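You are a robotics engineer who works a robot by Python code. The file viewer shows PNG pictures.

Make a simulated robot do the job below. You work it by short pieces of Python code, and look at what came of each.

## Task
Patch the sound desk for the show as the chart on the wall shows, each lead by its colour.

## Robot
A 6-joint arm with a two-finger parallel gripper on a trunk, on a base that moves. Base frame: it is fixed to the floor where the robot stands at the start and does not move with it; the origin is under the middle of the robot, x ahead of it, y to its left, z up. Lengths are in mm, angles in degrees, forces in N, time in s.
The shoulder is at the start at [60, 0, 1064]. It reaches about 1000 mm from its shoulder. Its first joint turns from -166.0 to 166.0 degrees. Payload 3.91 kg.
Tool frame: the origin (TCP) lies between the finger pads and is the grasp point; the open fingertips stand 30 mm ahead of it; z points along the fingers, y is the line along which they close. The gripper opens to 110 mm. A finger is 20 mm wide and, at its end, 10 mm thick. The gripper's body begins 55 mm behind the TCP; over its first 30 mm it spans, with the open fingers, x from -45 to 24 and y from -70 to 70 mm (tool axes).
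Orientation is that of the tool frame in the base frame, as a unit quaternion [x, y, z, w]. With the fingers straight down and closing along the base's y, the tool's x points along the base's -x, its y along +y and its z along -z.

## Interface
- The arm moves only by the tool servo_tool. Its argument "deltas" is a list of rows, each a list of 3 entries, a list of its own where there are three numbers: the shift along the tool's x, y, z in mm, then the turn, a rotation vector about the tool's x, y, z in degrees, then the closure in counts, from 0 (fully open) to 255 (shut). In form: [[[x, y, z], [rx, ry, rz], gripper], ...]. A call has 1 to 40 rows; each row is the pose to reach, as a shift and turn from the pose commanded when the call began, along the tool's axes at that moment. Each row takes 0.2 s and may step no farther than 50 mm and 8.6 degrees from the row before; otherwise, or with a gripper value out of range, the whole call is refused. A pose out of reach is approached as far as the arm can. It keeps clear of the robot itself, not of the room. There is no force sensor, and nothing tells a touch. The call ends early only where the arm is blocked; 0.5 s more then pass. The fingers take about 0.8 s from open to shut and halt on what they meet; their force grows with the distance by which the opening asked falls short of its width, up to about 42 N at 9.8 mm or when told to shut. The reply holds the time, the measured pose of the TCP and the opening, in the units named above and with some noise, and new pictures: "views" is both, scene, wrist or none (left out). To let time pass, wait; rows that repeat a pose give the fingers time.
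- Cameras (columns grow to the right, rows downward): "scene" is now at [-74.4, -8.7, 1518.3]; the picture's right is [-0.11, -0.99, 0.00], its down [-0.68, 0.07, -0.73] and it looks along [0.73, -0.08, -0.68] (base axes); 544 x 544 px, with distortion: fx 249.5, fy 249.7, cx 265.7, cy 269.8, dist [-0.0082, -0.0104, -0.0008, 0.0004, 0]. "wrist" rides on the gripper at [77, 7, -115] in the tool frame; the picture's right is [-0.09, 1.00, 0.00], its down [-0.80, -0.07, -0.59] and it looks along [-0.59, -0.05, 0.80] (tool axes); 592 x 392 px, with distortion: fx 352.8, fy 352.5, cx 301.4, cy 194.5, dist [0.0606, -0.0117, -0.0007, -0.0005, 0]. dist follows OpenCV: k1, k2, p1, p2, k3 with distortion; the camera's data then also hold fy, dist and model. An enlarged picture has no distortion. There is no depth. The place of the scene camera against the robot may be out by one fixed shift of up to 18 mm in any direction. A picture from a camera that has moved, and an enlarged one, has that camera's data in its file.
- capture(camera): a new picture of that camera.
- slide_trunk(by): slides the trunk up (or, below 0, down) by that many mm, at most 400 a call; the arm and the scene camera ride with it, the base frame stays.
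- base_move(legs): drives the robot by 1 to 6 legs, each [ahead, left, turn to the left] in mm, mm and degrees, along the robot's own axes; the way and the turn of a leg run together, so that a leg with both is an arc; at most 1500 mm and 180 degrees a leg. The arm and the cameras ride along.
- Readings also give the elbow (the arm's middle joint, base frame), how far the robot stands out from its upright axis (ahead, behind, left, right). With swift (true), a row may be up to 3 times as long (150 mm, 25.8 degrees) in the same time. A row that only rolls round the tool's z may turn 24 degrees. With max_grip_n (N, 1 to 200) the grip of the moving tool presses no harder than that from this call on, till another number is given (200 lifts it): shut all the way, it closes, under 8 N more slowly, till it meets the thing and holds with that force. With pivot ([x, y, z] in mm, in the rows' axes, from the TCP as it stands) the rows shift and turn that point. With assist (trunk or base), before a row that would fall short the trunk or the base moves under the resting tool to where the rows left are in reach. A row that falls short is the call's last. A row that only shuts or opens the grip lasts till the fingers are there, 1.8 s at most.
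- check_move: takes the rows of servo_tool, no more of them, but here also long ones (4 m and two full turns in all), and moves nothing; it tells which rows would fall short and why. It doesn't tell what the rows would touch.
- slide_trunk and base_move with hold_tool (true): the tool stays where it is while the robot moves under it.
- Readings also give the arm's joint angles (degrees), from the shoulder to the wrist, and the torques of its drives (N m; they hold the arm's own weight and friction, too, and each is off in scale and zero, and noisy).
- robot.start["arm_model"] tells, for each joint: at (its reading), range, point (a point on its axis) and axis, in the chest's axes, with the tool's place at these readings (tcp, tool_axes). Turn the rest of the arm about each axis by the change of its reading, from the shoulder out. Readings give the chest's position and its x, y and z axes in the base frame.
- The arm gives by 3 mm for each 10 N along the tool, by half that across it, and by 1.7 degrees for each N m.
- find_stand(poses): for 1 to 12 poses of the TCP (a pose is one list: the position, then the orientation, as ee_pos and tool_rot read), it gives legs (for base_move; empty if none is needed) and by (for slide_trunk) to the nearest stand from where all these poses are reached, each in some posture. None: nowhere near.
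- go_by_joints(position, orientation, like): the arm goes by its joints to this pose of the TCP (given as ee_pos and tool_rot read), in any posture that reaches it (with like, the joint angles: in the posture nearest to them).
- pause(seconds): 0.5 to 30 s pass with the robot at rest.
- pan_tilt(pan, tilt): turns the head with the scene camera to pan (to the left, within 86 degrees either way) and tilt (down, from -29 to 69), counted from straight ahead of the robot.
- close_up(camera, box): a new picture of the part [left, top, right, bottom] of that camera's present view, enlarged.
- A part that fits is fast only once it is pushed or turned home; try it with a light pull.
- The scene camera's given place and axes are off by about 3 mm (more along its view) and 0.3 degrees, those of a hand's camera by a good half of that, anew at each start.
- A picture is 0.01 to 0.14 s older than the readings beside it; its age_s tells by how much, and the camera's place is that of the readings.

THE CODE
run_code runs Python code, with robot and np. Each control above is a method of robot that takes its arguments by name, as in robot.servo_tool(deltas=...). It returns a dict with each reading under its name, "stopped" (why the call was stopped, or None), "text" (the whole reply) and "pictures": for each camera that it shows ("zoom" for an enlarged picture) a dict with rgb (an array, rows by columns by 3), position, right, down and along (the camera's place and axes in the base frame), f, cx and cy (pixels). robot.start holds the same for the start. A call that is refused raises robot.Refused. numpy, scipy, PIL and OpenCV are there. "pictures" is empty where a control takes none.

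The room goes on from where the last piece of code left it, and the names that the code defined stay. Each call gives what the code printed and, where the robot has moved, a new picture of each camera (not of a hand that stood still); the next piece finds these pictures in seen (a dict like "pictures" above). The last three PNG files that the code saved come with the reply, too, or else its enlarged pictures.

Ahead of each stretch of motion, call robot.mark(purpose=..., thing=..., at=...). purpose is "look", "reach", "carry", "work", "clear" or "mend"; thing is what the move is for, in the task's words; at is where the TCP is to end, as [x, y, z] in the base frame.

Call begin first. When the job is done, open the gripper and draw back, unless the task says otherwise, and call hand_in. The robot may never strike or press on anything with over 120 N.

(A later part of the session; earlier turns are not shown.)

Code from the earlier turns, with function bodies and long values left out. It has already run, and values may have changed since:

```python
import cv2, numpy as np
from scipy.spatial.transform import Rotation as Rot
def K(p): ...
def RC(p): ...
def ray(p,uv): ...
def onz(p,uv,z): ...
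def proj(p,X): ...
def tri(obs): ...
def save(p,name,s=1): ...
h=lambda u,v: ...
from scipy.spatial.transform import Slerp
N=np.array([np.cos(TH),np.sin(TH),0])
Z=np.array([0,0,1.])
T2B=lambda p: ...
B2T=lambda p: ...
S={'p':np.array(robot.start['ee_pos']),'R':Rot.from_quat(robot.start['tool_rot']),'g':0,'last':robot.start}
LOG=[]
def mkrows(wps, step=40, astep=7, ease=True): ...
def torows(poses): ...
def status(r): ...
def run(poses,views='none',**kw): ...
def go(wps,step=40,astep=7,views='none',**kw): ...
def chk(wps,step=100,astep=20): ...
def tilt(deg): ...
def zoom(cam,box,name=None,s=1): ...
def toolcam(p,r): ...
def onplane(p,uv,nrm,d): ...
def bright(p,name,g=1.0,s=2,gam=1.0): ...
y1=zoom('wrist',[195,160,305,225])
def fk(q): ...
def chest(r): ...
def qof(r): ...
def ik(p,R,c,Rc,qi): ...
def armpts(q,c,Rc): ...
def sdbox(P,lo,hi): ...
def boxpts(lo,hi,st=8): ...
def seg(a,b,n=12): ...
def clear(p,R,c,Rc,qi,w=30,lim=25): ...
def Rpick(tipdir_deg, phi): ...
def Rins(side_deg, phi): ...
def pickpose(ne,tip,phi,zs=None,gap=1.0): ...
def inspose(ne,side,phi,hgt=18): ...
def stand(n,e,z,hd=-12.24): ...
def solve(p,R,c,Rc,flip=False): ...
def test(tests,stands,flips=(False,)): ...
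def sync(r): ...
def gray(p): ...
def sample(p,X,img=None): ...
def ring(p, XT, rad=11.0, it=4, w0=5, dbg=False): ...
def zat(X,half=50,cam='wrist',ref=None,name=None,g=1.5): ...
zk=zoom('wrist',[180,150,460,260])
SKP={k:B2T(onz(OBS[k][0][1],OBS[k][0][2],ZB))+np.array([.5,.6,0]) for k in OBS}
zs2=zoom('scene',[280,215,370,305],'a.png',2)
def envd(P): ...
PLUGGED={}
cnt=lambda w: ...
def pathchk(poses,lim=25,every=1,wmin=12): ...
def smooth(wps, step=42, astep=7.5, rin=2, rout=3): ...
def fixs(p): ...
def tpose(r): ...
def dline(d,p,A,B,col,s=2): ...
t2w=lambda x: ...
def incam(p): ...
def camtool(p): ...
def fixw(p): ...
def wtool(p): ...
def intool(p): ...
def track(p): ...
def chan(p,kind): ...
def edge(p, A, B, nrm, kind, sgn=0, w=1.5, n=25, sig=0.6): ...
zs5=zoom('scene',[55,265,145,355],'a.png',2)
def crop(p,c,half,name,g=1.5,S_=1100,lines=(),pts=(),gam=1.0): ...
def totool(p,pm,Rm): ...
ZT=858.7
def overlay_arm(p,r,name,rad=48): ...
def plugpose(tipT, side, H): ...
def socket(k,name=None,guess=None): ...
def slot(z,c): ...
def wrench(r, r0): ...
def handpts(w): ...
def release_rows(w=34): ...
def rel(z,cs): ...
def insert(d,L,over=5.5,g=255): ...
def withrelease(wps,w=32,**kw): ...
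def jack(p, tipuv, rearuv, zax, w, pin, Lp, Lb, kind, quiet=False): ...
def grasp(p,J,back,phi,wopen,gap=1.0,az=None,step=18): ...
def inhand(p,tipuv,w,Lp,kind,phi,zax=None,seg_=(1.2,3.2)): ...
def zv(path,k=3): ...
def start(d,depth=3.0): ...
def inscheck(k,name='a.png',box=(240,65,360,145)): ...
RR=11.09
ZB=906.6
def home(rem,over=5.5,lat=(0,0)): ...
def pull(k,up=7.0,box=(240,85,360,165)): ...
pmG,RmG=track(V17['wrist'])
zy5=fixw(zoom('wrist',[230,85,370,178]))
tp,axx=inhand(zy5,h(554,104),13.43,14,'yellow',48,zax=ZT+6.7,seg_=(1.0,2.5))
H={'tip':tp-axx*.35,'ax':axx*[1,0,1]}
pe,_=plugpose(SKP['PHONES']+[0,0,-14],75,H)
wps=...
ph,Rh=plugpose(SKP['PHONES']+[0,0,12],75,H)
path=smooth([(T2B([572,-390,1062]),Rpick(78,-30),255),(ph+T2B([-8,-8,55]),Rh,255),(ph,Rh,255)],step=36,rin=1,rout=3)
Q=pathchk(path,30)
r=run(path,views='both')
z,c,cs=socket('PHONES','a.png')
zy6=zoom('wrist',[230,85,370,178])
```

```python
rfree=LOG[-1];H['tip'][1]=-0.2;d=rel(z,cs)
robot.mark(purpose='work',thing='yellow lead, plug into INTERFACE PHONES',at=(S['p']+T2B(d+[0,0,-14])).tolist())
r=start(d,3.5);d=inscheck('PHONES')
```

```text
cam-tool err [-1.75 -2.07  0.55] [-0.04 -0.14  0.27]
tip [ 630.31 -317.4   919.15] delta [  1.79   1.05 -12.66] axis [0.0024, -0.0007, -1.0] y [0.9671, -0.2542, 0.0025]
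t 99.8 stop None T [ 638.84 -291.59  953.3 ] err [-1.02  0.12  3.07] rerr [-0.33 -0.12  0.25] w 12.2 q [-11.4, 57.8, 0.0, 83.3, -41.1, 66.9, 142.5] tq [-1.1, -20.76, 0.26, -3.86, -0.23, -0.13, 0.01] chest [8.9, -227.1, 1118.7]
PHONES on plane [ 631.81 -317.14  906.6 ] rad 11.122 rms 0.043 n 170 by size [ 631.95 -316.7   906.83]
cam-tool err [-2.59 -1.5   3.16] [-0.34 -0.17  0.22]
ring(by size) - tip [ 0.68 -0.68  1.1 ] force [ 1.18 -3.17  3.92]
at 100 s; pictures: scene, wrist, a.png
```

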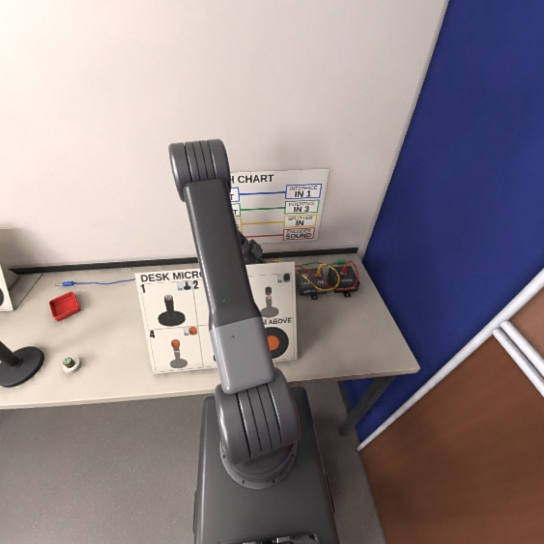

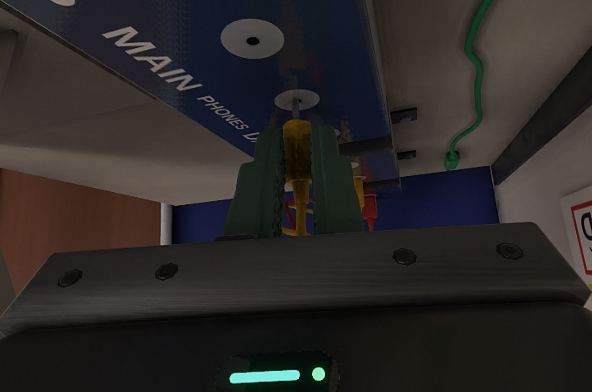

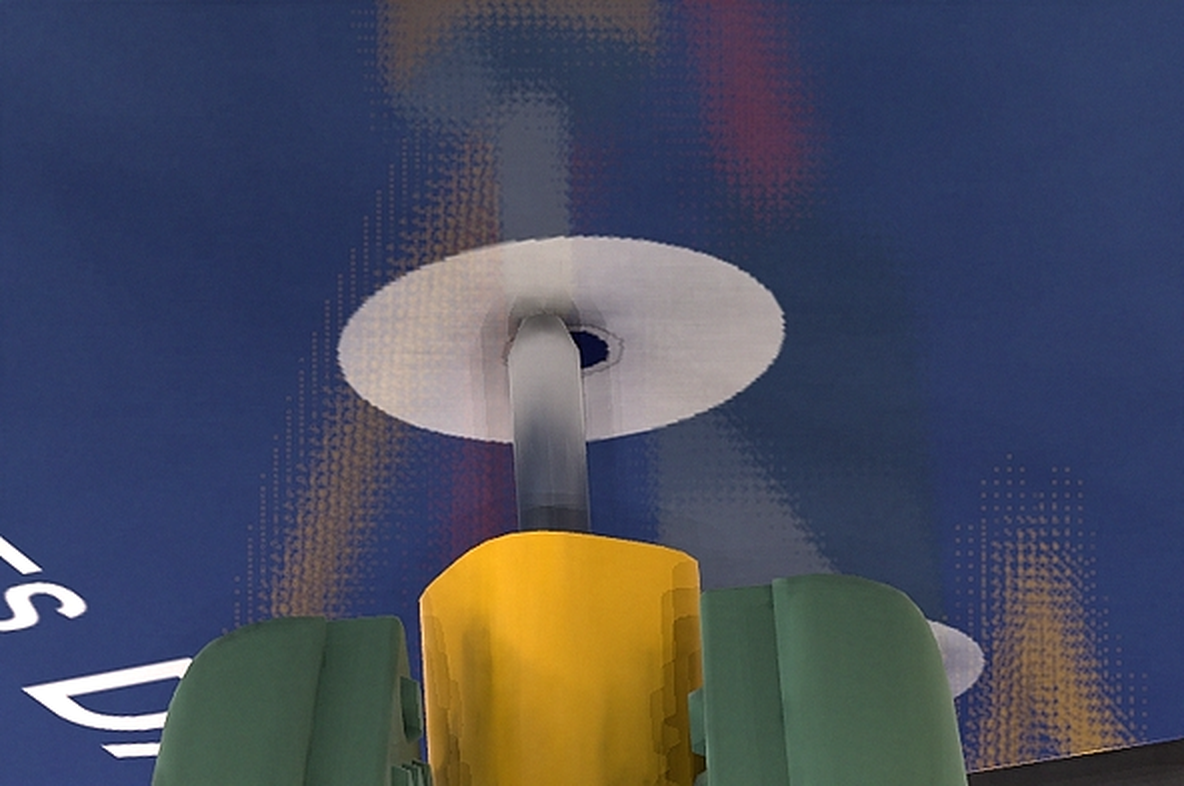

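```python
z,c,cs=socket('PHONES');zt=fixw(zoom('wrist',(240,65,360,145)))
pm,Rm=wtool(zt);X=B2T(onz(zt,h(544,313),cs[2]-0.15));away=B2T(X*0+T2B(X)-zt['position'])*[1,1,0];away/=np.linalg.norm(away);X=X+away*0.9
newtip=Rm.inv().apply(T2B(X)-pm);print(H['tip'],newtip,cs-X)
H['tip']=newtip;d=cs-X
p0=S['p'].copy();lat=np.array([d[0],d[1],0])*1.05
robot.mark(purpose='mend',thing='yellow lead, plug into INTERFACE PHONES',at=(p0+T2B(lat)).tolist())
r=run([(p0+T2B(lat*a+[0,0,b]),S['R'],255) for a,b in[(.2,3),(1,4.6),(1,4),(1,1.2),(1,-2)]],views='wrist');d=inscheck('PHONES')
```

```text
PHONES on plane [ 631.81 -317.14  906.6 ] rad 11.122 rms 0.042 n 170 by size [ 631.95 -316.69  906.83]
[14.6  -0.2  51.14] [15.43  0.   49.08] [-0.02 -2.55  0.15]
t 101.1 stop None T [ 638.31 -296.21  949.5 ] err [-1.53 -1.82  1.27] rerr [-0.05 -0.08  0.3 ] w 12.2 q [-11.0, 58.0, 0.0, 83.4, -41.2, 66.3, 142.3] tq [0.71, -22.25, 0.26, -4.58, -0.76, 0.37, -0.06] chest [9.1, -227.0, 1118.6]
PHONES on plane [ 632.31 -317.23  906.6 ] rad 11.135 rms 0.041 n 170 by size [ 632.51 -316.61  906.92]
cam-tool err [-1.84 -1.86  2.32] [-0.12 -0.22  0.18]
ring(by size) - tip [-0.22  0.38  3.16] force [-0.19  0.49  1.14]
at 101 s; pictures: scene, wrist, a.png
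```

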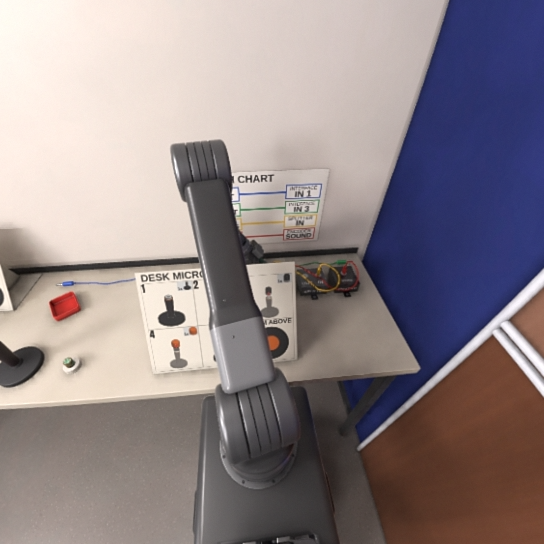

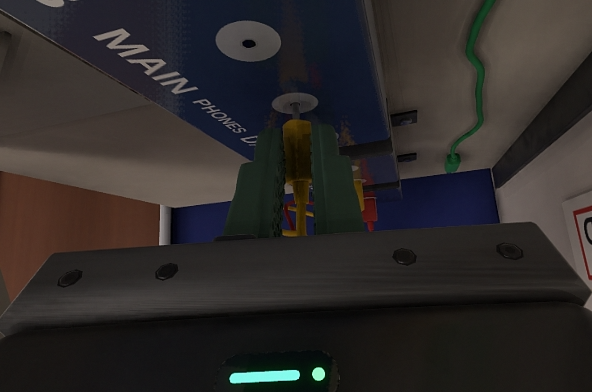

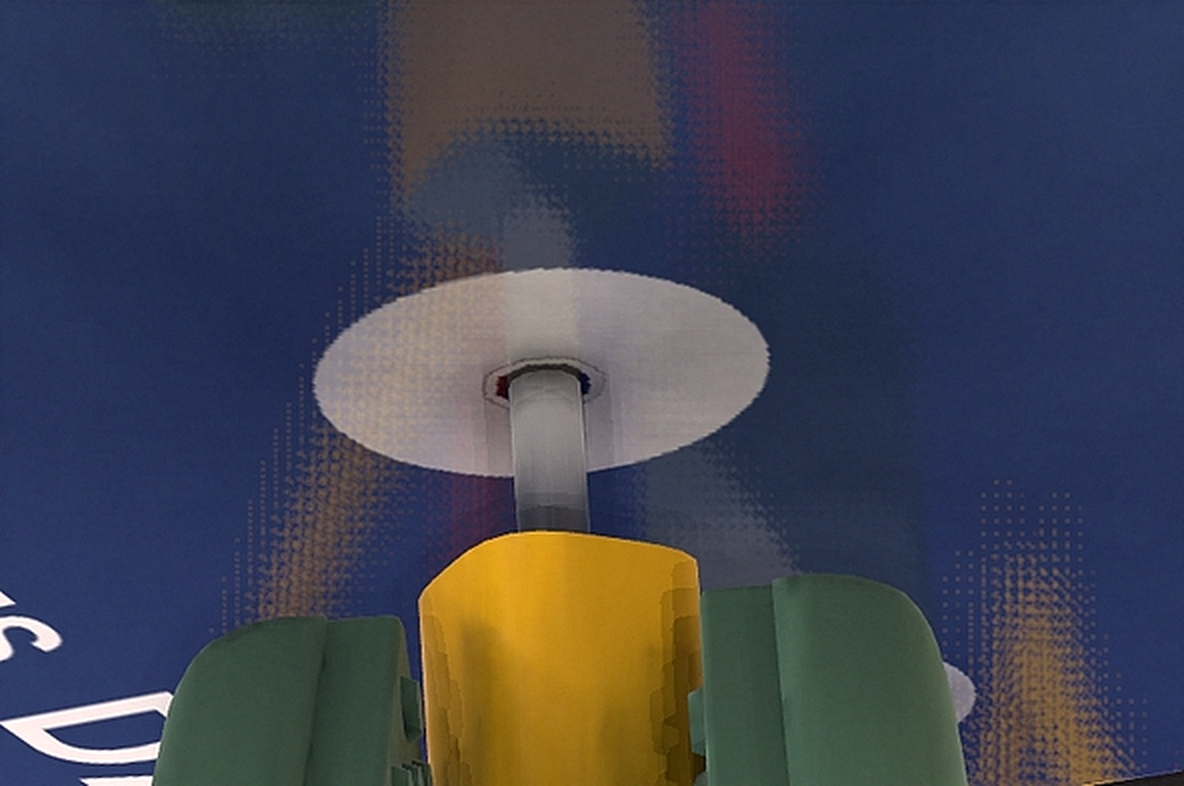

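```python
robot.mark(purpose='work',thing='yellow lead, plug into INTERFACE PHONES',at=(S['p']-Z*10.6).tolist())
r=home(10.6,5.5);d=inscheck('PHONES',box=(240,85,360,165))
```

```text
t 102.5 stop None T [ 638.69 -294.18  938.7 ] err [-1.15  0.21  6.57] rerr [-0.81  0.19  0.26] w 12.2 q [-11.2, 59.6, 0.0, 83.0, -42.0, 66.1, 143.5] tq [-0.28, -16.07, -0.28, -2.53, 0.88, -1.81, 0.02] chest [7.5, -227.5, 1118.2]
PHONES on plane [ 632.91 -314.81  906.6 ] rad 10.916 rms 0.046 n 103 by size [ 632.14 -317.19  905.59]
cam-tool err [-1.99 -1.56  6.28] [-0.87  0.01  0.24]
ring(by size) - tip [-0.26  0.12 13.67] force [ 0.63 -1.53 13.38]
at 103 s; pictures: scene, wrist, a.png
```

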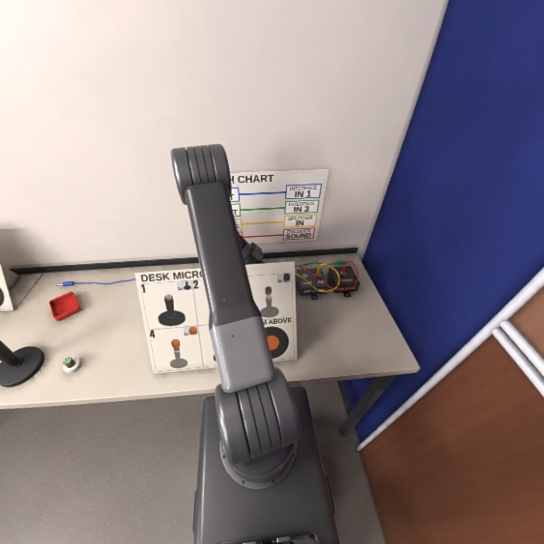

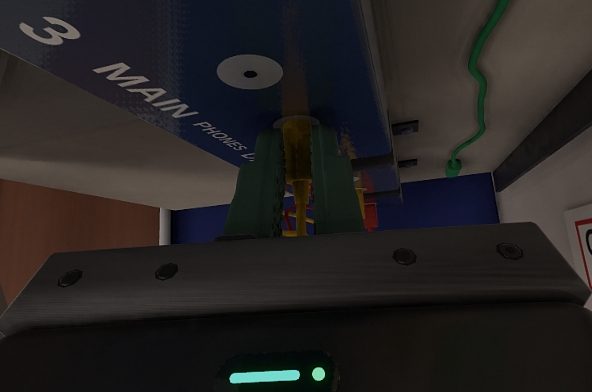

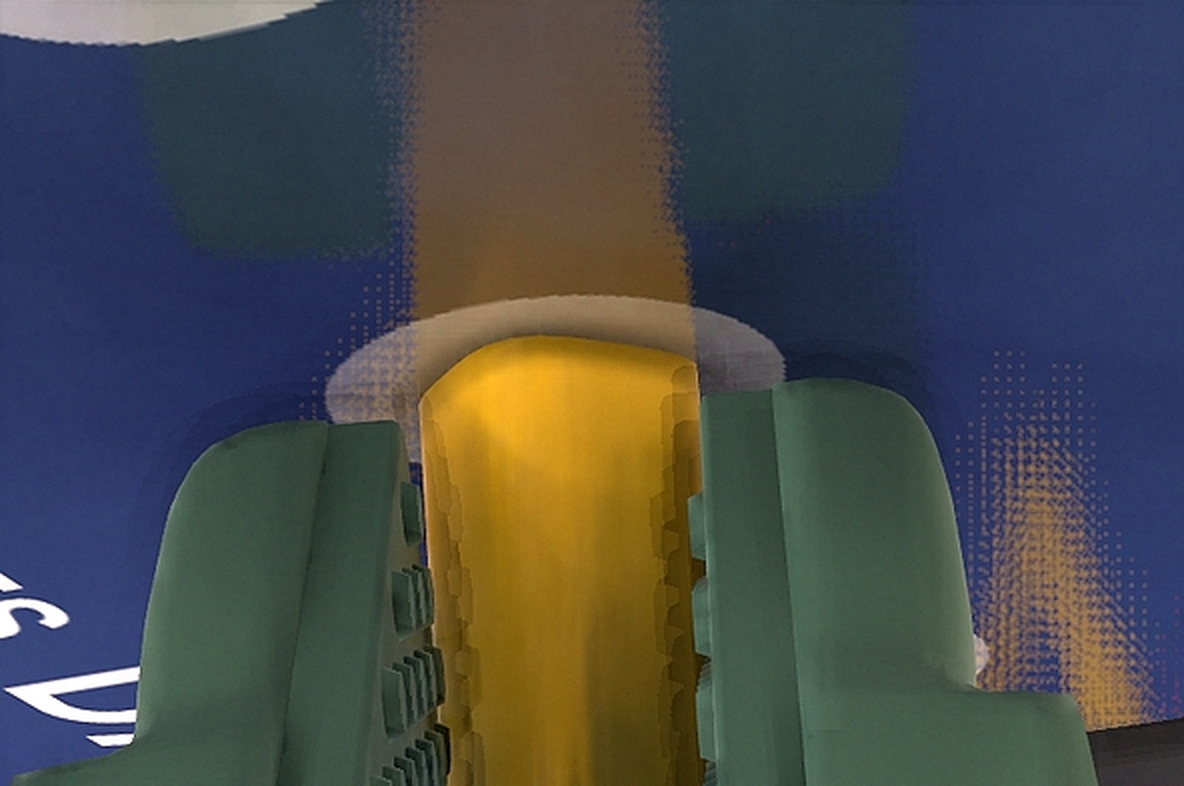

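```python
d=pull('PHONES',6.8)
PLUGGED['PHONES']=(SKP['PHONES'],39)
```

```text
t 103.3 stop None T [ 638.85 -294.45  938.9 ] err [-0.99 -0.06 -0.03] rerr [-0.37  0.16  0.23] w 12.2 q [-11.1, 59.3, 0.0, 83.0, -41.5, 66.0, 143.1] tq [-0.06, -24.97, -0.44, -5.04, -1.12, -0.03, -0.11] chest [9.2, -227.3, 1117.8]
PHONES on plane [ 630.32 -318.28  906.6 ] rad 11.153 rms 0.046 n 102 by size [ 630.6  -317.42  906.97]
cam-tool err [-3.42 -2.39  0.96] [-0.31  0.22  0.04]
ring(by size) - tip [-0.13  0.25 13.77] force [ 1.16 -1.17 -4.68]
at 103 s; pictures: scene, wrist, a.png
```

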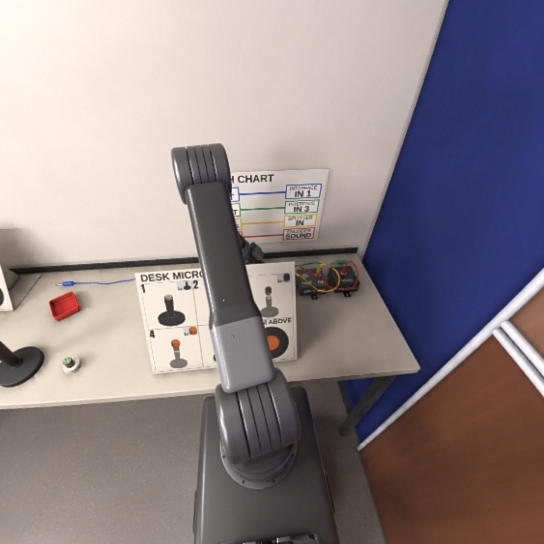

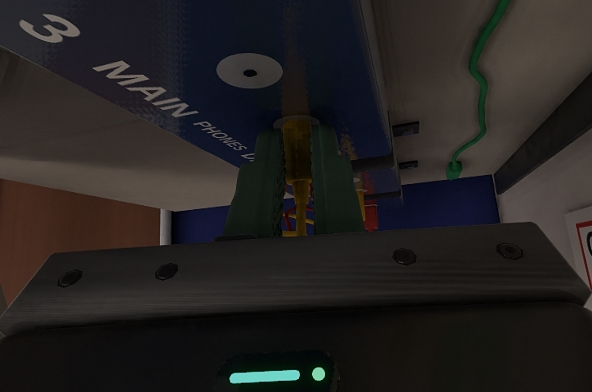

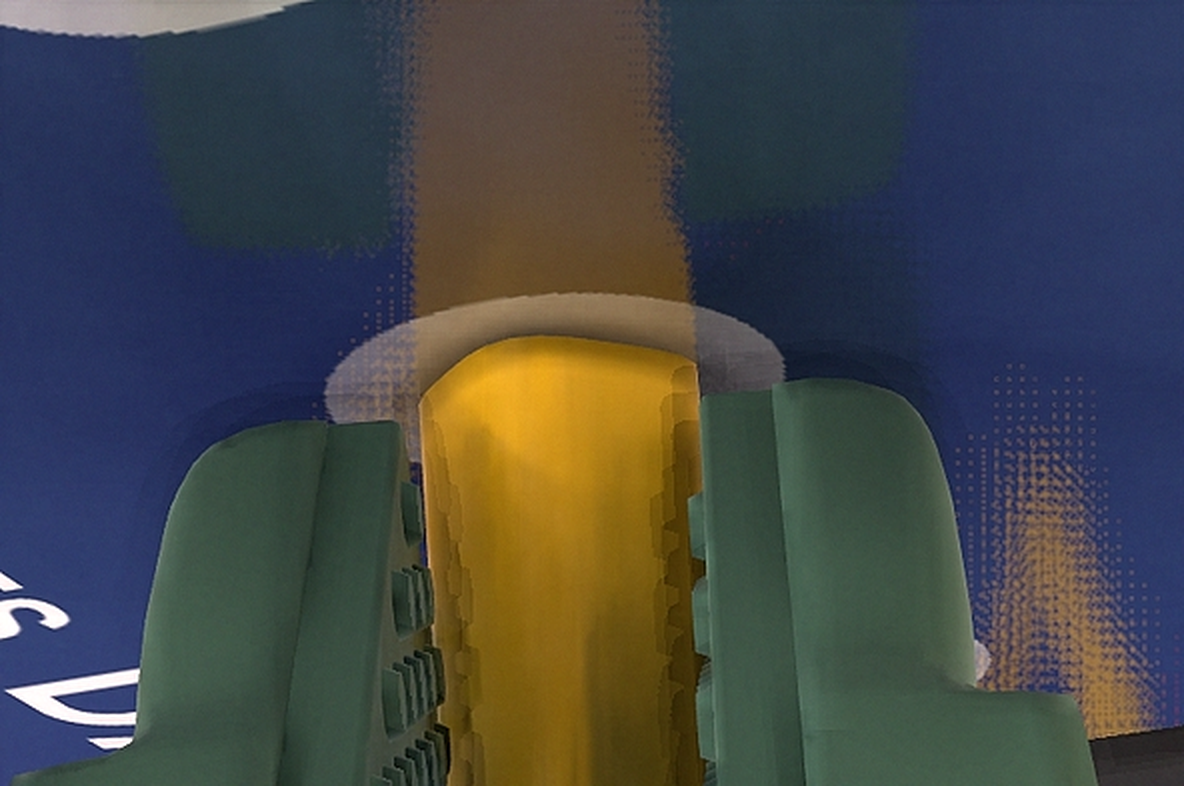

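```python
zax=ZT+8
for nm,p,uvs in[('grL',fixw(y1),[(522,417),(335,425),(95,437)]),('blR',fixw(y1),[(680,371),(865,355),(1100,338)]),('blL',fixs(zs5),[(17,241),(103,235),(238,224)]),('grR',fixs(zs2),[(873,562),(797,567),(692,573)])]:
    P=[B2T(onz(p,h(*uv),zax)) for uv in uvs];print(nm,P,np.degrees(np.arctan2(*(P[0]-P[2])[[1,0]])))
print('w',np.linalg.norm(onz(fixw(y1),h(980,293),zax+3)-onz(fixw(y1),h(985,399),zax-3)))
c,Rc=chest(S['last'])
for nm,ne,azs in[('grL',(739,-145),(89,84,81,78)),('blR',(735,-12),(-91,-87,-84)),('grR',(731,-632),(-91,-85,-82)),('blL',(728,280),(89,84))]:
    for az in azs:
        for phi in(42,45):
            p,R=pickpose(ne,az,phi,gap=2);q=solve(p,R,c,Rc);o=clear(p,R,c,Rc,q,w=26,lim=25)[1];o.pop('finger-table');print(nm,az,phi,q.round(0),o)
```

```text
grL [array([741.56, -90.1 , 866.7 ]), array([ 740.75, -119.72,  866.7 ]), array([ 740.01, -157.97,  866.7 ])] 88.68675254545302
blR [array([735.58, -64.28, 866.7 ]), array([735.02, -35.18, 866.7 ]), array([734.87,   1.5 , 866.7 ])] -89.38369917857922
blL [array([723.89, 528.93, 866.7 ]), array([723.75, 501.87, 866.7 ]), array([724.31, 459.5 , 866.7 ])] 90.34676296255755
grR [array([ 731.59, -681.04,  866.7 ]), array([ 731.92, -653.19,  866.7 ]), array([ 732.86, -615.02,  866.7 ])] -91.09978764542186
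w 21.377211299425362
grL 89 42 [ 3. 68. 56. 47. 66. 64.] {'body-wall': 6.5, 'body-iface': 9.1, 'wrist-wall': 15.5, 'fore-wall': -12.6}
grL 89 45 [ 4. 69. 56. 50. 68. 63.] {'body-wall': 6.5, 'body-iface': 6.6, 'wrist-wall': 15.5, 'fore-wall': -14.5}
grL 84 42 [ 3. 67. 59. 49. 62. 66.] {'body-wall': 9.4, 'body-iface': 7.2, 'wrist-wall': 24.5, 'fore-wall': -1.6}
grL 84 45 [ 4. 68. 59. 52. 64. 64.] {'body-wall': 9.8, 'body-iface': 3.6, 'fore-wall': -2.8}
grL 81 42 [ 3. 66. 61. 50. 60. 67.] {'body-wall': 11.3, 'body-iface': 7.2, 'fore-wall': 5.1}
grL 81 45 [ 4. 67. 60. 53. 62. 65.] {'body-wall': 12.0, 'body-iface': 3.6, 'fore-wall': 4.2}
grL 78 42 [ 3. 65. 62. 52. 57. 68.] {'body-wall': 13.4, 'body-iface': 7.2, 'fore-wall': 11.6}
grL 78 45 [ 4. 66. 62. 55. 59. 65.] {'body-wall': 14.3, 'body-iface': 3.6, 'fore-wall': 11.2}
blR -91 42 [-34.  80.  41. -33.  87. -44.] {'body-wall': 12.8, 'body-stage': 7.2, 'wrist-wall': 21.8, 'fore-card': -6.3, 'fore-wall': 21.8, 'upper-card': -23.3}
blR -91 45 [-35.  81.  40. -35.  89. -44.] {'body-wall': 12.8, 'body-stage': 3.6, 'wrist-wall': 21.8, 'fore-card': -9.5, 'fore-wall': 21.8, 'upper-card': -28.3}
blR -87 42 [-35.  79.  45. -35.  83. -46.] {'body-wall': 15.1, 'body-stage': 7.2, 'fore-card': -8.6, 'upper-card': -25.6}
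blR -87 45 [-35.  80.  43. -37.  86. -45.] {'finger-stage': 24.9, 'body-wall': 15.4, 'body-stage': 3.6, 'fore-card': -14.1, 'upper-card': -31.1}
blR -84 42 [-35.  78.  47. -36.  81. -47.] {'finger-stage': 23.1, 'body-wall': 17.0, 'body-stage': 7.2, 'fore-card': -8.8, 'upper-card': -25.8}
blR -84 45 [-36.  79.  46. -38.  83. -46.] {'finger-stage': 22.5, 'body-wall': 17.5, 'body-stage': 3.6, 'fore-card': -15.7, 'upper-card': -32.7}
grR -91 42 [ 20.  74.  58. -58.  48. -68.] {'body-wall': 6.0, 'body-enc': 9.4, 'wrist-wall': 15.0, 'fore-wall': 15.1, 'upper-card': 14.1}
grR -91 45 [ 20.  75.  59. -62.  49. -64.] {'body-wall': 6.0, 'body-enc': 7.0, 'wrist-wall': 15.0, 'fore-wall': 15.1, 'upper-card': 10.5}
grR -85 42 [ 21.  73.  63. -62.  43. -69.] {'body-wall': 9.6, 'body-enc': 7.2, 'upper-card': 11.8}
grR -85 45 [ 21.  73.  64. -68.  43. -63.] {'body-wall': 10.0, 'body-split': 24.7, 'body-enc': 3.6, 'fore-card': 24.5, 'upper-card': 7.5}
grR -82 42 [ 21.  72.  64. -65.  40. -69.] {'body-wall': 11.6, 'body-enc': 7.2, 'upper-card': 11.5}
grR -82 45 [ 21.  72.  66. -71.  41. -63.] {'body-wall': 12.3, 'body-split': 20.6, 'body-enc': 3.6, 'fore-card': 23.3, 'upper-card': 7.1}
blL 89 42 [-34.  76.  36.  45.  50. 100.] {'body-wall': 24.9, 'upper-card': 9.1}
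blL 89 45 [-33.  76.  37.  50.  50.  96.] {'body-wall': 24.9, 'upper-card': 9.8}
blL 84 42 [-34.  75.  39.  46.  45. 103.] {'upper-card': 9.9}
blL 84 45 [-33.  75.  40.  51.  45.  99.] {'upper-card': 10.3}
at 103 s; pictures: none, as the robot has not moved
```

```python
def Hbig(phi,back=24):
    a=np.radians(phi);ax_=np.array([np.cos(a),0,np.sin(a)]);u=np.array([np.sin(a),0,-np.cos(a)])
    return {'tip':np.array([-10,0,30])+(back+28)*ax_+6*u,'ax':ax_}
for k in('IN3','GUEST'):
    for az in(60,70,80):
        p,R=plugpose(SKP[k]+[0,0,-28],az,Hbig(43));q=solve(p,R,c,Rc);print(k,az,clear(p,R,c,Rc,q,w=16,lim=35))
def rolled(R,azd,roll):
    a=np.radians(azd);return Rot.from_rotvec(T2B([np.cos(a),np.sin(a),0])*np.radians(roll))*R
for az,roll in((78,0),(76,0),(82,-4),(84,-5),(82,4)):
    R=rolled(Rpick(az,42),az,roll);p=T2B([740,-143,ZT+2+abs(roll)*.4])-R.apply([-10,0,30]);q=solve(p,R,c,Rc);print(az,roll,clear(p,R,c,Rc,q,w=26,lim=25))
```

```text
IN3 60 (array([-19.71,  65.24,  67.68, -28.33,  86.78, 151.76]), {'finger-iface': 9.4})
IN3 70 (array([-21.42,  63.21,  73.66, -33.85,  80.39, 148.76]), {'finger-iface': 9.4})
IN3 80 (array([-22.8 ,  61.11,  79.95, -39.91,  73.65, 146.69]), {'finger-iface': 9.4, 'cam-stage': 34.1, 'fore-card': 21.8})
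GUEST 60 (array([-36.18,  74.85,  42.95, -17.94, 105.87, 158.26]), {'finger-stage': 9.4, 'fore-card': 15.3, 'upper-card': -1.2})
GUEST 70 (array([-38.2 ,  72.8 ,  48.66, -23.1 , 100.03, 152.9 ]), {'finger-stage': 9.4, 'fore-card': 13.6, 'upper-card': 2.0})
GUEST 80 (array([-40.04,  70.51,  54.93, -28.13,  93.52, 148.45]), {'finger-stage': 9.4, 'fore-card': 13.4, 'upper-card': 13.3})
78 0 (array([ 2.7 , 65.42, 62.07, 51.57, 57.37, 68.23]), {'finger-table': 2.0, 'body-wall': 12.5, 'body-iface': 7.2, 'fore-wall': 10.9})
76 0 (array([ 2.69, 65.  , 63.09, 52.46, 55.75, 68.85]), {'finger-table': 2.0, 'body-wall': 13.9, 'body-iface': 7.2, 'fore-wall': 15.2})
82 -4 (array([ 2.75, 65.12, 62.53, 51.93, 57.09, 62.25]), {'finger-table': 2.0, 'body-wall': 15.8, 'body-iface': 4.7, 'fore-wall': 12.8})
84 -5 (array([ 2.78, 65.27, 62.13, 51.62, 57.86, 60.4 ]), {'finger-table': 2.0, 'body-wall': 16.2, 'body-iface': 4.1, 'fore-wall': 11.1})
82 4 (array([ 2.65, 67.3 , 57.41, 48.02, 64.39, 71.57]), {'finger-table': 2.0, 'body-wall': 3.8, 'body-iface': 12.9, 'cam-wall': 24.0, 'wrist-wall': 18.1, 'fore-wall': -8.6})
at 103 s; pictures: none, as the robot has not moved
```

```python
Rg=rolled(Rpick(81,42),81,-4);pg=T2B([740.3,-144,ZT+2.5])-Rg.apply([-10,0,30]);hov=pg+Z*40+T2B([-3,0,0])
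p0,R0_=S['p'].copy(),S['R'];mid=Slerp([0,1],Rot.concatenate([R0_,Rg]))
path=withrelease([(p0-R0_.apply([0,0,32])+Z*12,R0_,cnt(28)),(T2B([690,-185,1010]),mid(.45),cnt(30)),(T2B([725,-155,975]),mid(.85),cnt(30)),(hov,Rg,cnt(30))],w=28,rin=1,rout=2)
Q=pathchk(path,25)
robot.mark(purpose='reach',thing='green lead, left plug',at=pg.tolist())
r=run(path,views='both');V20=r['pictures'];track(V20['wrist'])
zg1=fixw(zat(T2B([741,-124,867]),95,name='a.png',g=1.5))
```

```text
15 rows {'finger-iface': (3.3, 0), 'finger-plugPHONES': (1.0, 0), 'body-wall': (19.2, 14), 'fore-wall': (20.3, 14)}
 qend [ 3. 61. 64. 51. 58. 65.] min [-14.  48.  64. -41.  55.  65.] max [  3.  61.  83.  51.  69. 143.] maxstep [3. 3. 2. 9. 2. 9.] min|q5| 55.0
t 107.4 stop None T [ 733.09 -156.74  931.4 ] err [-0.23 -0.57  1.28] rerr [-0.21 -0.01  0.04] w 30.0 q [2.7, 60.5, 0.0, 64.5, 50.8, 58.0, 65.2] tq [0.11, -25.66, -0.07, -6.25, 0.13, 0.16, -0.05] chest [9.7, -227.8, 1118.0]
cam-tool err [ 0.28 -0.38 -1.31] [-0.2  -0.02  0.05]
at 107 s; pictures: scene, wrist, a.png
```

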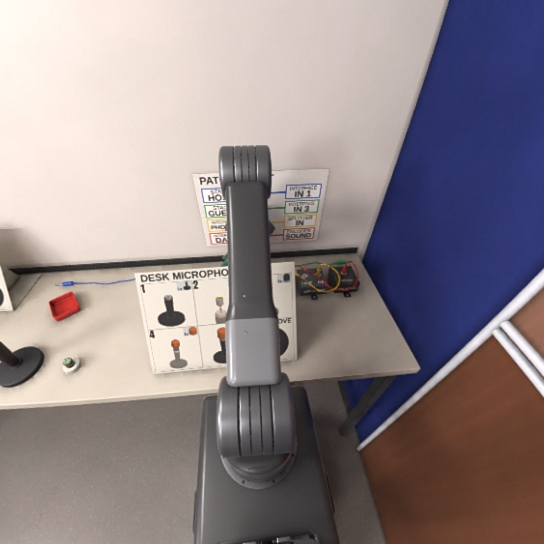

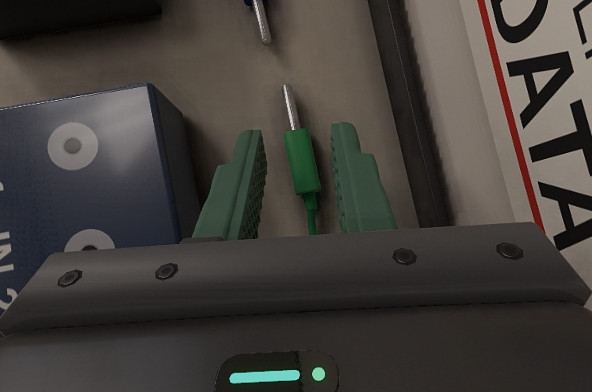

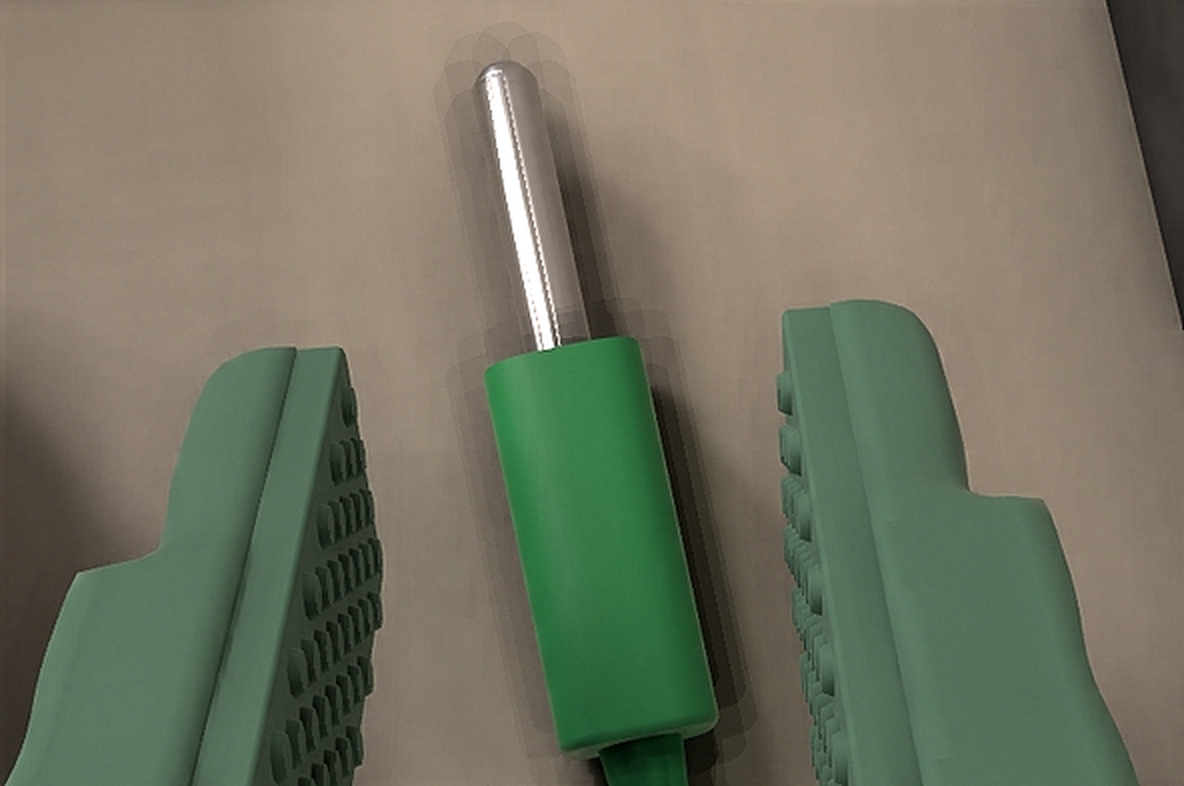

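```python
J=jack(zg1,h(503,61),h(640,738),ZT+7.5,15,6.35,30,36,'green')
pw=fixw(V20['wrist'])
for uv in[(367,0),(418,225)]:print('rail base',B2T(onz(pw,uv,ZT)))
for nn in(798,802,806,810):print(nn,'chart edge',B2T(onplane(pw,(458,0),N,nn)),B2T(onplane(pw,(528,222),N,nn)),'far',B2T(onplane(fixw(zk),h(1050,275),N,nn)),'rail top',B2T(onplane(pw,(452,222),N,nn)))
print('box',B2T(onz(pw,(150,84),ZB)),B2T(onz(pw,(174,235),ZB)))
z=fixw(zat(T2B(SKP['IN1']),50,ref=pw));c_,rad,rms,n=ring(z,SKP['IN1']+[0,0,0],it=5);o=B2T(z['position']);print(c_,rad,rms,n,o+(c_-o)*RR/rad)
```

```text
tip [741.4  -89.97 866.2 ] front [ 740.83 -120.21  866.2 ] az 88.92 w 14.74 pinlen 30.24 bodylen 38.00 pin 6.37
rail base [802.75 -46.21 858.7 ]
rail base [ 799.68 -188.26  858.7 ]
798 chart edge [ 798.   -112.59  955.93] [ 798.   -187.88  960.11] far [ 798.   -175.02  958.75] rail top [ 798.   -186.97  908.82]
802 chart edge [ 802.   -108.97  949.36] [ 802.   -188.65  953.8 ] far [ 802.   -173.12  950.45] rail top [ 802.   -187.69  899.51]
806 chart edge [ 806.   -105.35  942.8 ] [ 806.   -189.42  947.48] far [ 806.   -171.23  942.16] rail top [ 806.   -188.41  890.2 ]
810 chart edge [ 810.   -101.73  936.24] [ 810.   -190.2   941.16] far [ 810.   -169.34  933.86] rail top [ 810.   -189.14  880.89]
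box [677.54 -94.17 906.6 ] [ 674.86 -165.23  906.6 ]
[ 638.82 -115.8   906.6 ] 10.92129714082599 0.052742947914905455 180 [ 637.42 -114.9   904.1 ]
at 107 s; pictures: 239_zoom.png
```

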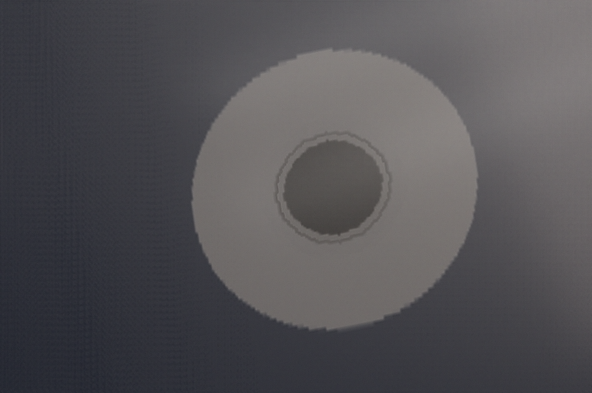

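```python
def shiftp(p,dT):
    q=dict(p);q['position']=p['position']+T2B(dT);return q
def ringoff(ref,keys):
    o=[]
    for k in keys:
        z=fixw(zat(T2B(SKP[k]),50,ref=ref));c_,rad,rms,n=ring(z,SKP[k],it=5);cam=B2T(z['position']);cs=cam+(c_-cam)*RR/rad;o.append(SKP[k]-cs);print(k,'off',o[-1],round(rms,3),n)
    return np.mean(o,0)
zg1=shiftp(zg1,[0,0,2.5])
J=jack(zg1,h(503,61),h(640,738),ZT+7.5,15,6.35,30,38,'green')
def grasp2(p,J,back,Rg,wopen,wplug,gap=1.5,side=0.,step=18):
    pm,Rm=wtool(p);cn=B2T(pm+Rm.apply([-10,0,30]))
    G=J['front']-J['d']*back+B2T(Rg.apply([0,side,0]))
    delta=np.array([G[0],G[1],ZT+gap])-cn;print('delta',delta)
    pg=S['p']+S['R'].apply([-10,0,30])+T2B(delta)-Rg.apply([-10,0,30])
    path=smooth([(pg,Rg,cnt(wopen))],step=step,rin=1,rout=2)
    if side: path+=[(pg,Rg,cnt(w_)) for w_ in np.linspace(wopen,wplug+1,4)[1:]]
    else: path+=[(pg,Rg,cnt(wopen-3))]
    return path+[(pg,Rg,255)]
path=grasp2(zg1,J,24,Rg,30,15,gap=2.8,side=2.2);pathchk(path,15)
r=run(path,views='wrist');V21=r['pictures'];pmG,RmG=track(V21['wrist']);print('corner',B2T(pmG+RmG.apply([-10,0,30])))
off=ringoff(fixw(V21['wrist']),['IN1'])
zg2=fixw(zoom('wrist',[210,45,390,165]));bright(zg2,'a.png',1.5)
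```

```text
tip [741.55 -88.93 866.2 ] front [ 740.97 -119.52  866.2 ] az 88.92 w 14.92 pinlen 30.60 bodylen nan pin 6.41
delta [  5.11   0.62 -40.84]
8 rows {'finger-table': (-0.1, 3), 'body-wall': (14.1, 3), 'body-iface': (2.8, 3), 'fore-wall': (12.6, 3)}
 qend [ 3. 65. 63. 52. 56. 63.] min [ 3. 61. 63. 51. 56. 63.] max [ 3. 65. 64. 52. 58. 65.] maxstep [0. 2. 1. 1. 1. 1.] min|q5| 56.0
t 109.7 stop None T [ 737.36 -156.12  889.7 ] err [-1.07 -0.57  0.43] rerr [-0.1  -0.24  0.15] w 13.7 q [2.9, 65.2, 0.0, 62.7, 52.4, 56.4, 62.2] tq [-0.23, -26.41, -0.09, -5.37, 0.03, 0.18, -0.04] chest [9.7, -227.8, 1117.9]
cam-tool err [-1.36 -0.77  1.32] [-0.01 -0.22  0.15]
corner [ 741.13 -144.15  861.69]
IN1 off [-1.47 -0.47 -1.28] 0.034 59
at 110 s; pictures: scene, wrist, a.png
```

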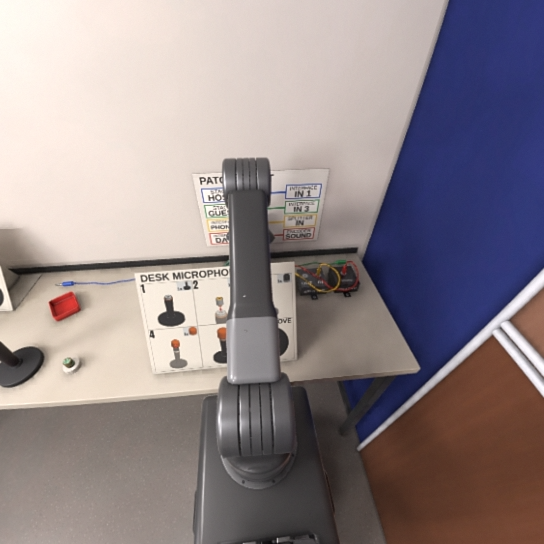

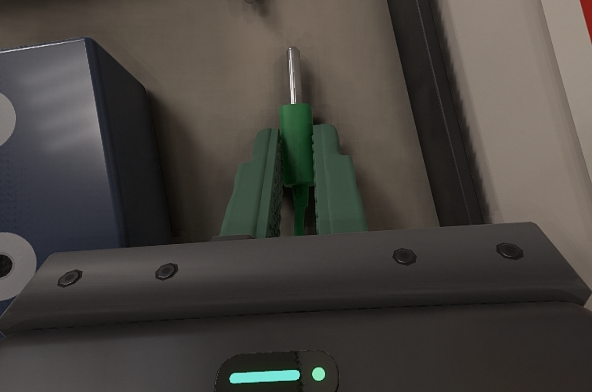

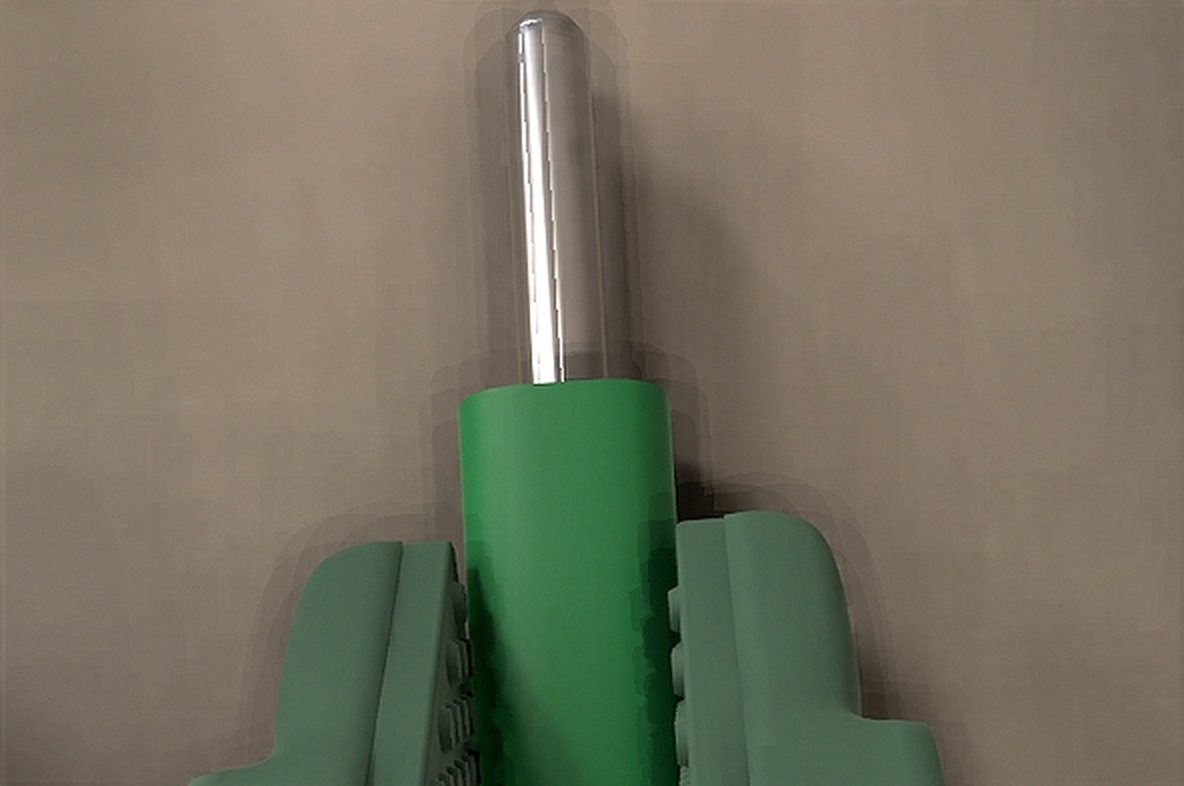

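```python
def inhand2(p,Rm,tipuv,w,Lp,kind,phi,seg_=(1.5,8),h0=5.5,ax_=None):
    t=intool(p);a=np.radians(phi)
    if ax_ is None:
        up=Rm.inv().apply(Z);ax_=np.cross(up,[0,1,0]);ax_/=np.linalg.norm(ax_);ax_*=np.sign(ax_[2])
    y=np.array([0,1.,0]);u=np.cross(y,ax_);hgt=np.array([-10,0,30])@u+h0
    for it in range(3):
        T=onplane(t,tipuv,u,hgt);A=T-ax_*(Lp+.8+seg_[0]);B=T-ax_*(Lp+.8+seg_[1]);A[1]=B[1]=0;e=u*.207*w
        o1=edge(t,A+y*w/2+e,B+y*w/2+e,y,kind,-1,w=1.);o2=edge(t,A-y*w/2+e,B-y*w/2+e,-y,kind,-1,w=1.)
        W=w+np.median(o1+o2);dist=t['position']@u-hgt-.207*w;hgt-=dist*(w/W-1)
    F=T-ax_*(Lp+.8);F[1]=np.median(o1-o2)/2;of=np.median(edge(t,F+u*w/2-y*1.5,F+u*w/2+y*1.5,ax_,kind,-1,w=3));F=F+ax_*of
    L=(T-F)@ax_;axy=ax_+y*(T[1]-F[1])/L
    print('W %.3f h above corner %.2f vislen %.2f'%(W,hgt-np.array([-10,0,30])@u,L),'front',F,'tipvis',T,'pitch %.2f yaw %.2f'%(np.degrees(np.arctan2(ax_[2],ax_[0])),np.degrees((T[1]-F[1])/L)),'spread',np.std(o1).round(3),np.std(o2).round(3))
    return {'tip':F+axy*Lp,'ax':ax_,'front':F}
H=inhand2(zg2,RmG,h(546,11),15.0,30,'green',42);print(H,'table-based h',ZT+7.5-(861.69+off[2]))
ph,Rh=plugpose(SKP['IN3']+[0,0,12],75,H);pe,_=plugpose(SKP['IN3']+[0,0,-30],75,H)
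mid=Slerp([0,1],Rot.concatenate([S['R'],Rh]))
wps=[(S['p']+T2B([-8,-8,50]),mid(.12),255),(T2B([695,-190,995]),mid(.55),255),(ph+T2B([12,3,18]),mid(.93),255),(ph,Rh,255)]
path=smooth(wps,step=36,rin=1,rout=3);Q=pathchk(path,25);print(clear(pe,Rh,*chest(S['last']),Q[-1],w=14,lim=35))
print([B2T(p+R.apply(H['tip'])).round(0).tolist() for p,R,g in path])
print([round(np.linalg.norm(B2T(p+R.apply(H['front']-H['ax']*50))-[733,-603,867])) for p,R,g in path])
```

```text
W 15.000 h above corner 4.86 vislen 30.82 front [12.09  0.11 43.37] tipvis [34.98  0.68 64.  ] pitch 42.03 yaw 1.05 spread 0.033 0.028
{'tip': array([34.37,  0.66, 63.45]), 'ax': array([ 0.74, -0.  ,  0.67]), 'front': array([12.09,  0.11, 43.37])} table-based h 5.792540708779256
15 rows {'finger-table': (16.5, 0), 'body-wall': (15.6, 0), 'body-iface': (22.5, 0), 'fore-wall': (16.7, 0)}
 qend [-23.  58.  77. -37.  81. 146.] min [-23.  51.  64. -37.  53.  67.] max [  2.  63.  77.  48.  81. 146.] maxstep [2. 5. 2. 9. 4. 9.] min|q5| 53.0
(array([-22.52,  62.41,  76.58, -37.13,  77.97, 147.97]), {'finger-iface': 10.5, 'cam-stage': 32.9, 'fore-card': 29.7})
[[749.0, -92.0, 878.0], [744.0, -101.0, 901.0], [738.0, -111.0, 910.0], [731.0, -122.0, 917.0], [724.0, -134.0, 922.0], [716.0, -146.0, 925.0], [708.0, -158.0, 927.0], [699.0, -168.0, 928.0], [689.0, -176.0, 928.0], [679.0, -183.0, 930.0], [667.0, -191.0, 931.0], [656.0, -199.0, 933.0], [646.0, -207.0, 934.0], [638.0, -213.0, 924.0], [634.0, -216.0, 919.0]]
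[432, 427, 422, 417, 413, 410, 408, 409, 411, 415, 420, 424, 425, 423, 421]
at 110 s; pictures: none, as the robot has not moved
```

```python
H['ax']=H['ax']+[0,np.radians(.8),0]
ph,Rh=plugpose(SKP['IN3']+[0,0,10],75,H);pe,_=plugpose(SKP['IN3']+[0,0,-30],75,H)
wps[-1]=(ph,Rh,255);path=smooth(wps,step=36,rin=1,rout=3)
robot.mark(purpose='carry',thing='green lead, plug for INTERFACE IN 3',at=pe.tolist())
r=run(path,views='both');V22=r['pictures']
z,c,cs=socket('IN3','a.png');d=rel(z,cs)
zg3=fixw(zoom('wrist',[210,45,390,165]));bright(zg3,'b.png',2)
zs18=fixs(zoom('scene',[260,210,400,350],'c.png',2))
```

```text
t 113.2 stop None T [ 640.88 -192.5   986.2 ] err [ 0.52 -0.14  1.58] rerr [0.01 0.11 0.08] w 13.6 q [-22.2, 58.5, 0.0, 76.2, -36.3, 81.5, 144.4] tq [-0.82, -23.49, 0.09, -5.2, -0.91, 0.79, 0.03] chest [9.6, -226.8, 1118.0]
IN3 on plane [ 634.56 -215.93  906.6 ] rad 11.083 rms 0.047 n 180 by size [ 634.53 -216.04  906.54]
cam-tool err [-0.74 -1.26  1.61] [ 0.01  0.18 -0.  ]
tip [ 632.88 -216.84  918.23] delta [  1.66   0.81 -11.69] axis [-0.0032, 0.0001, -1.0001] y [0.9658, -0.2588, -0.0171]
at 113 s; pictures: scene, wrist, a.png, b.png, c.png
```

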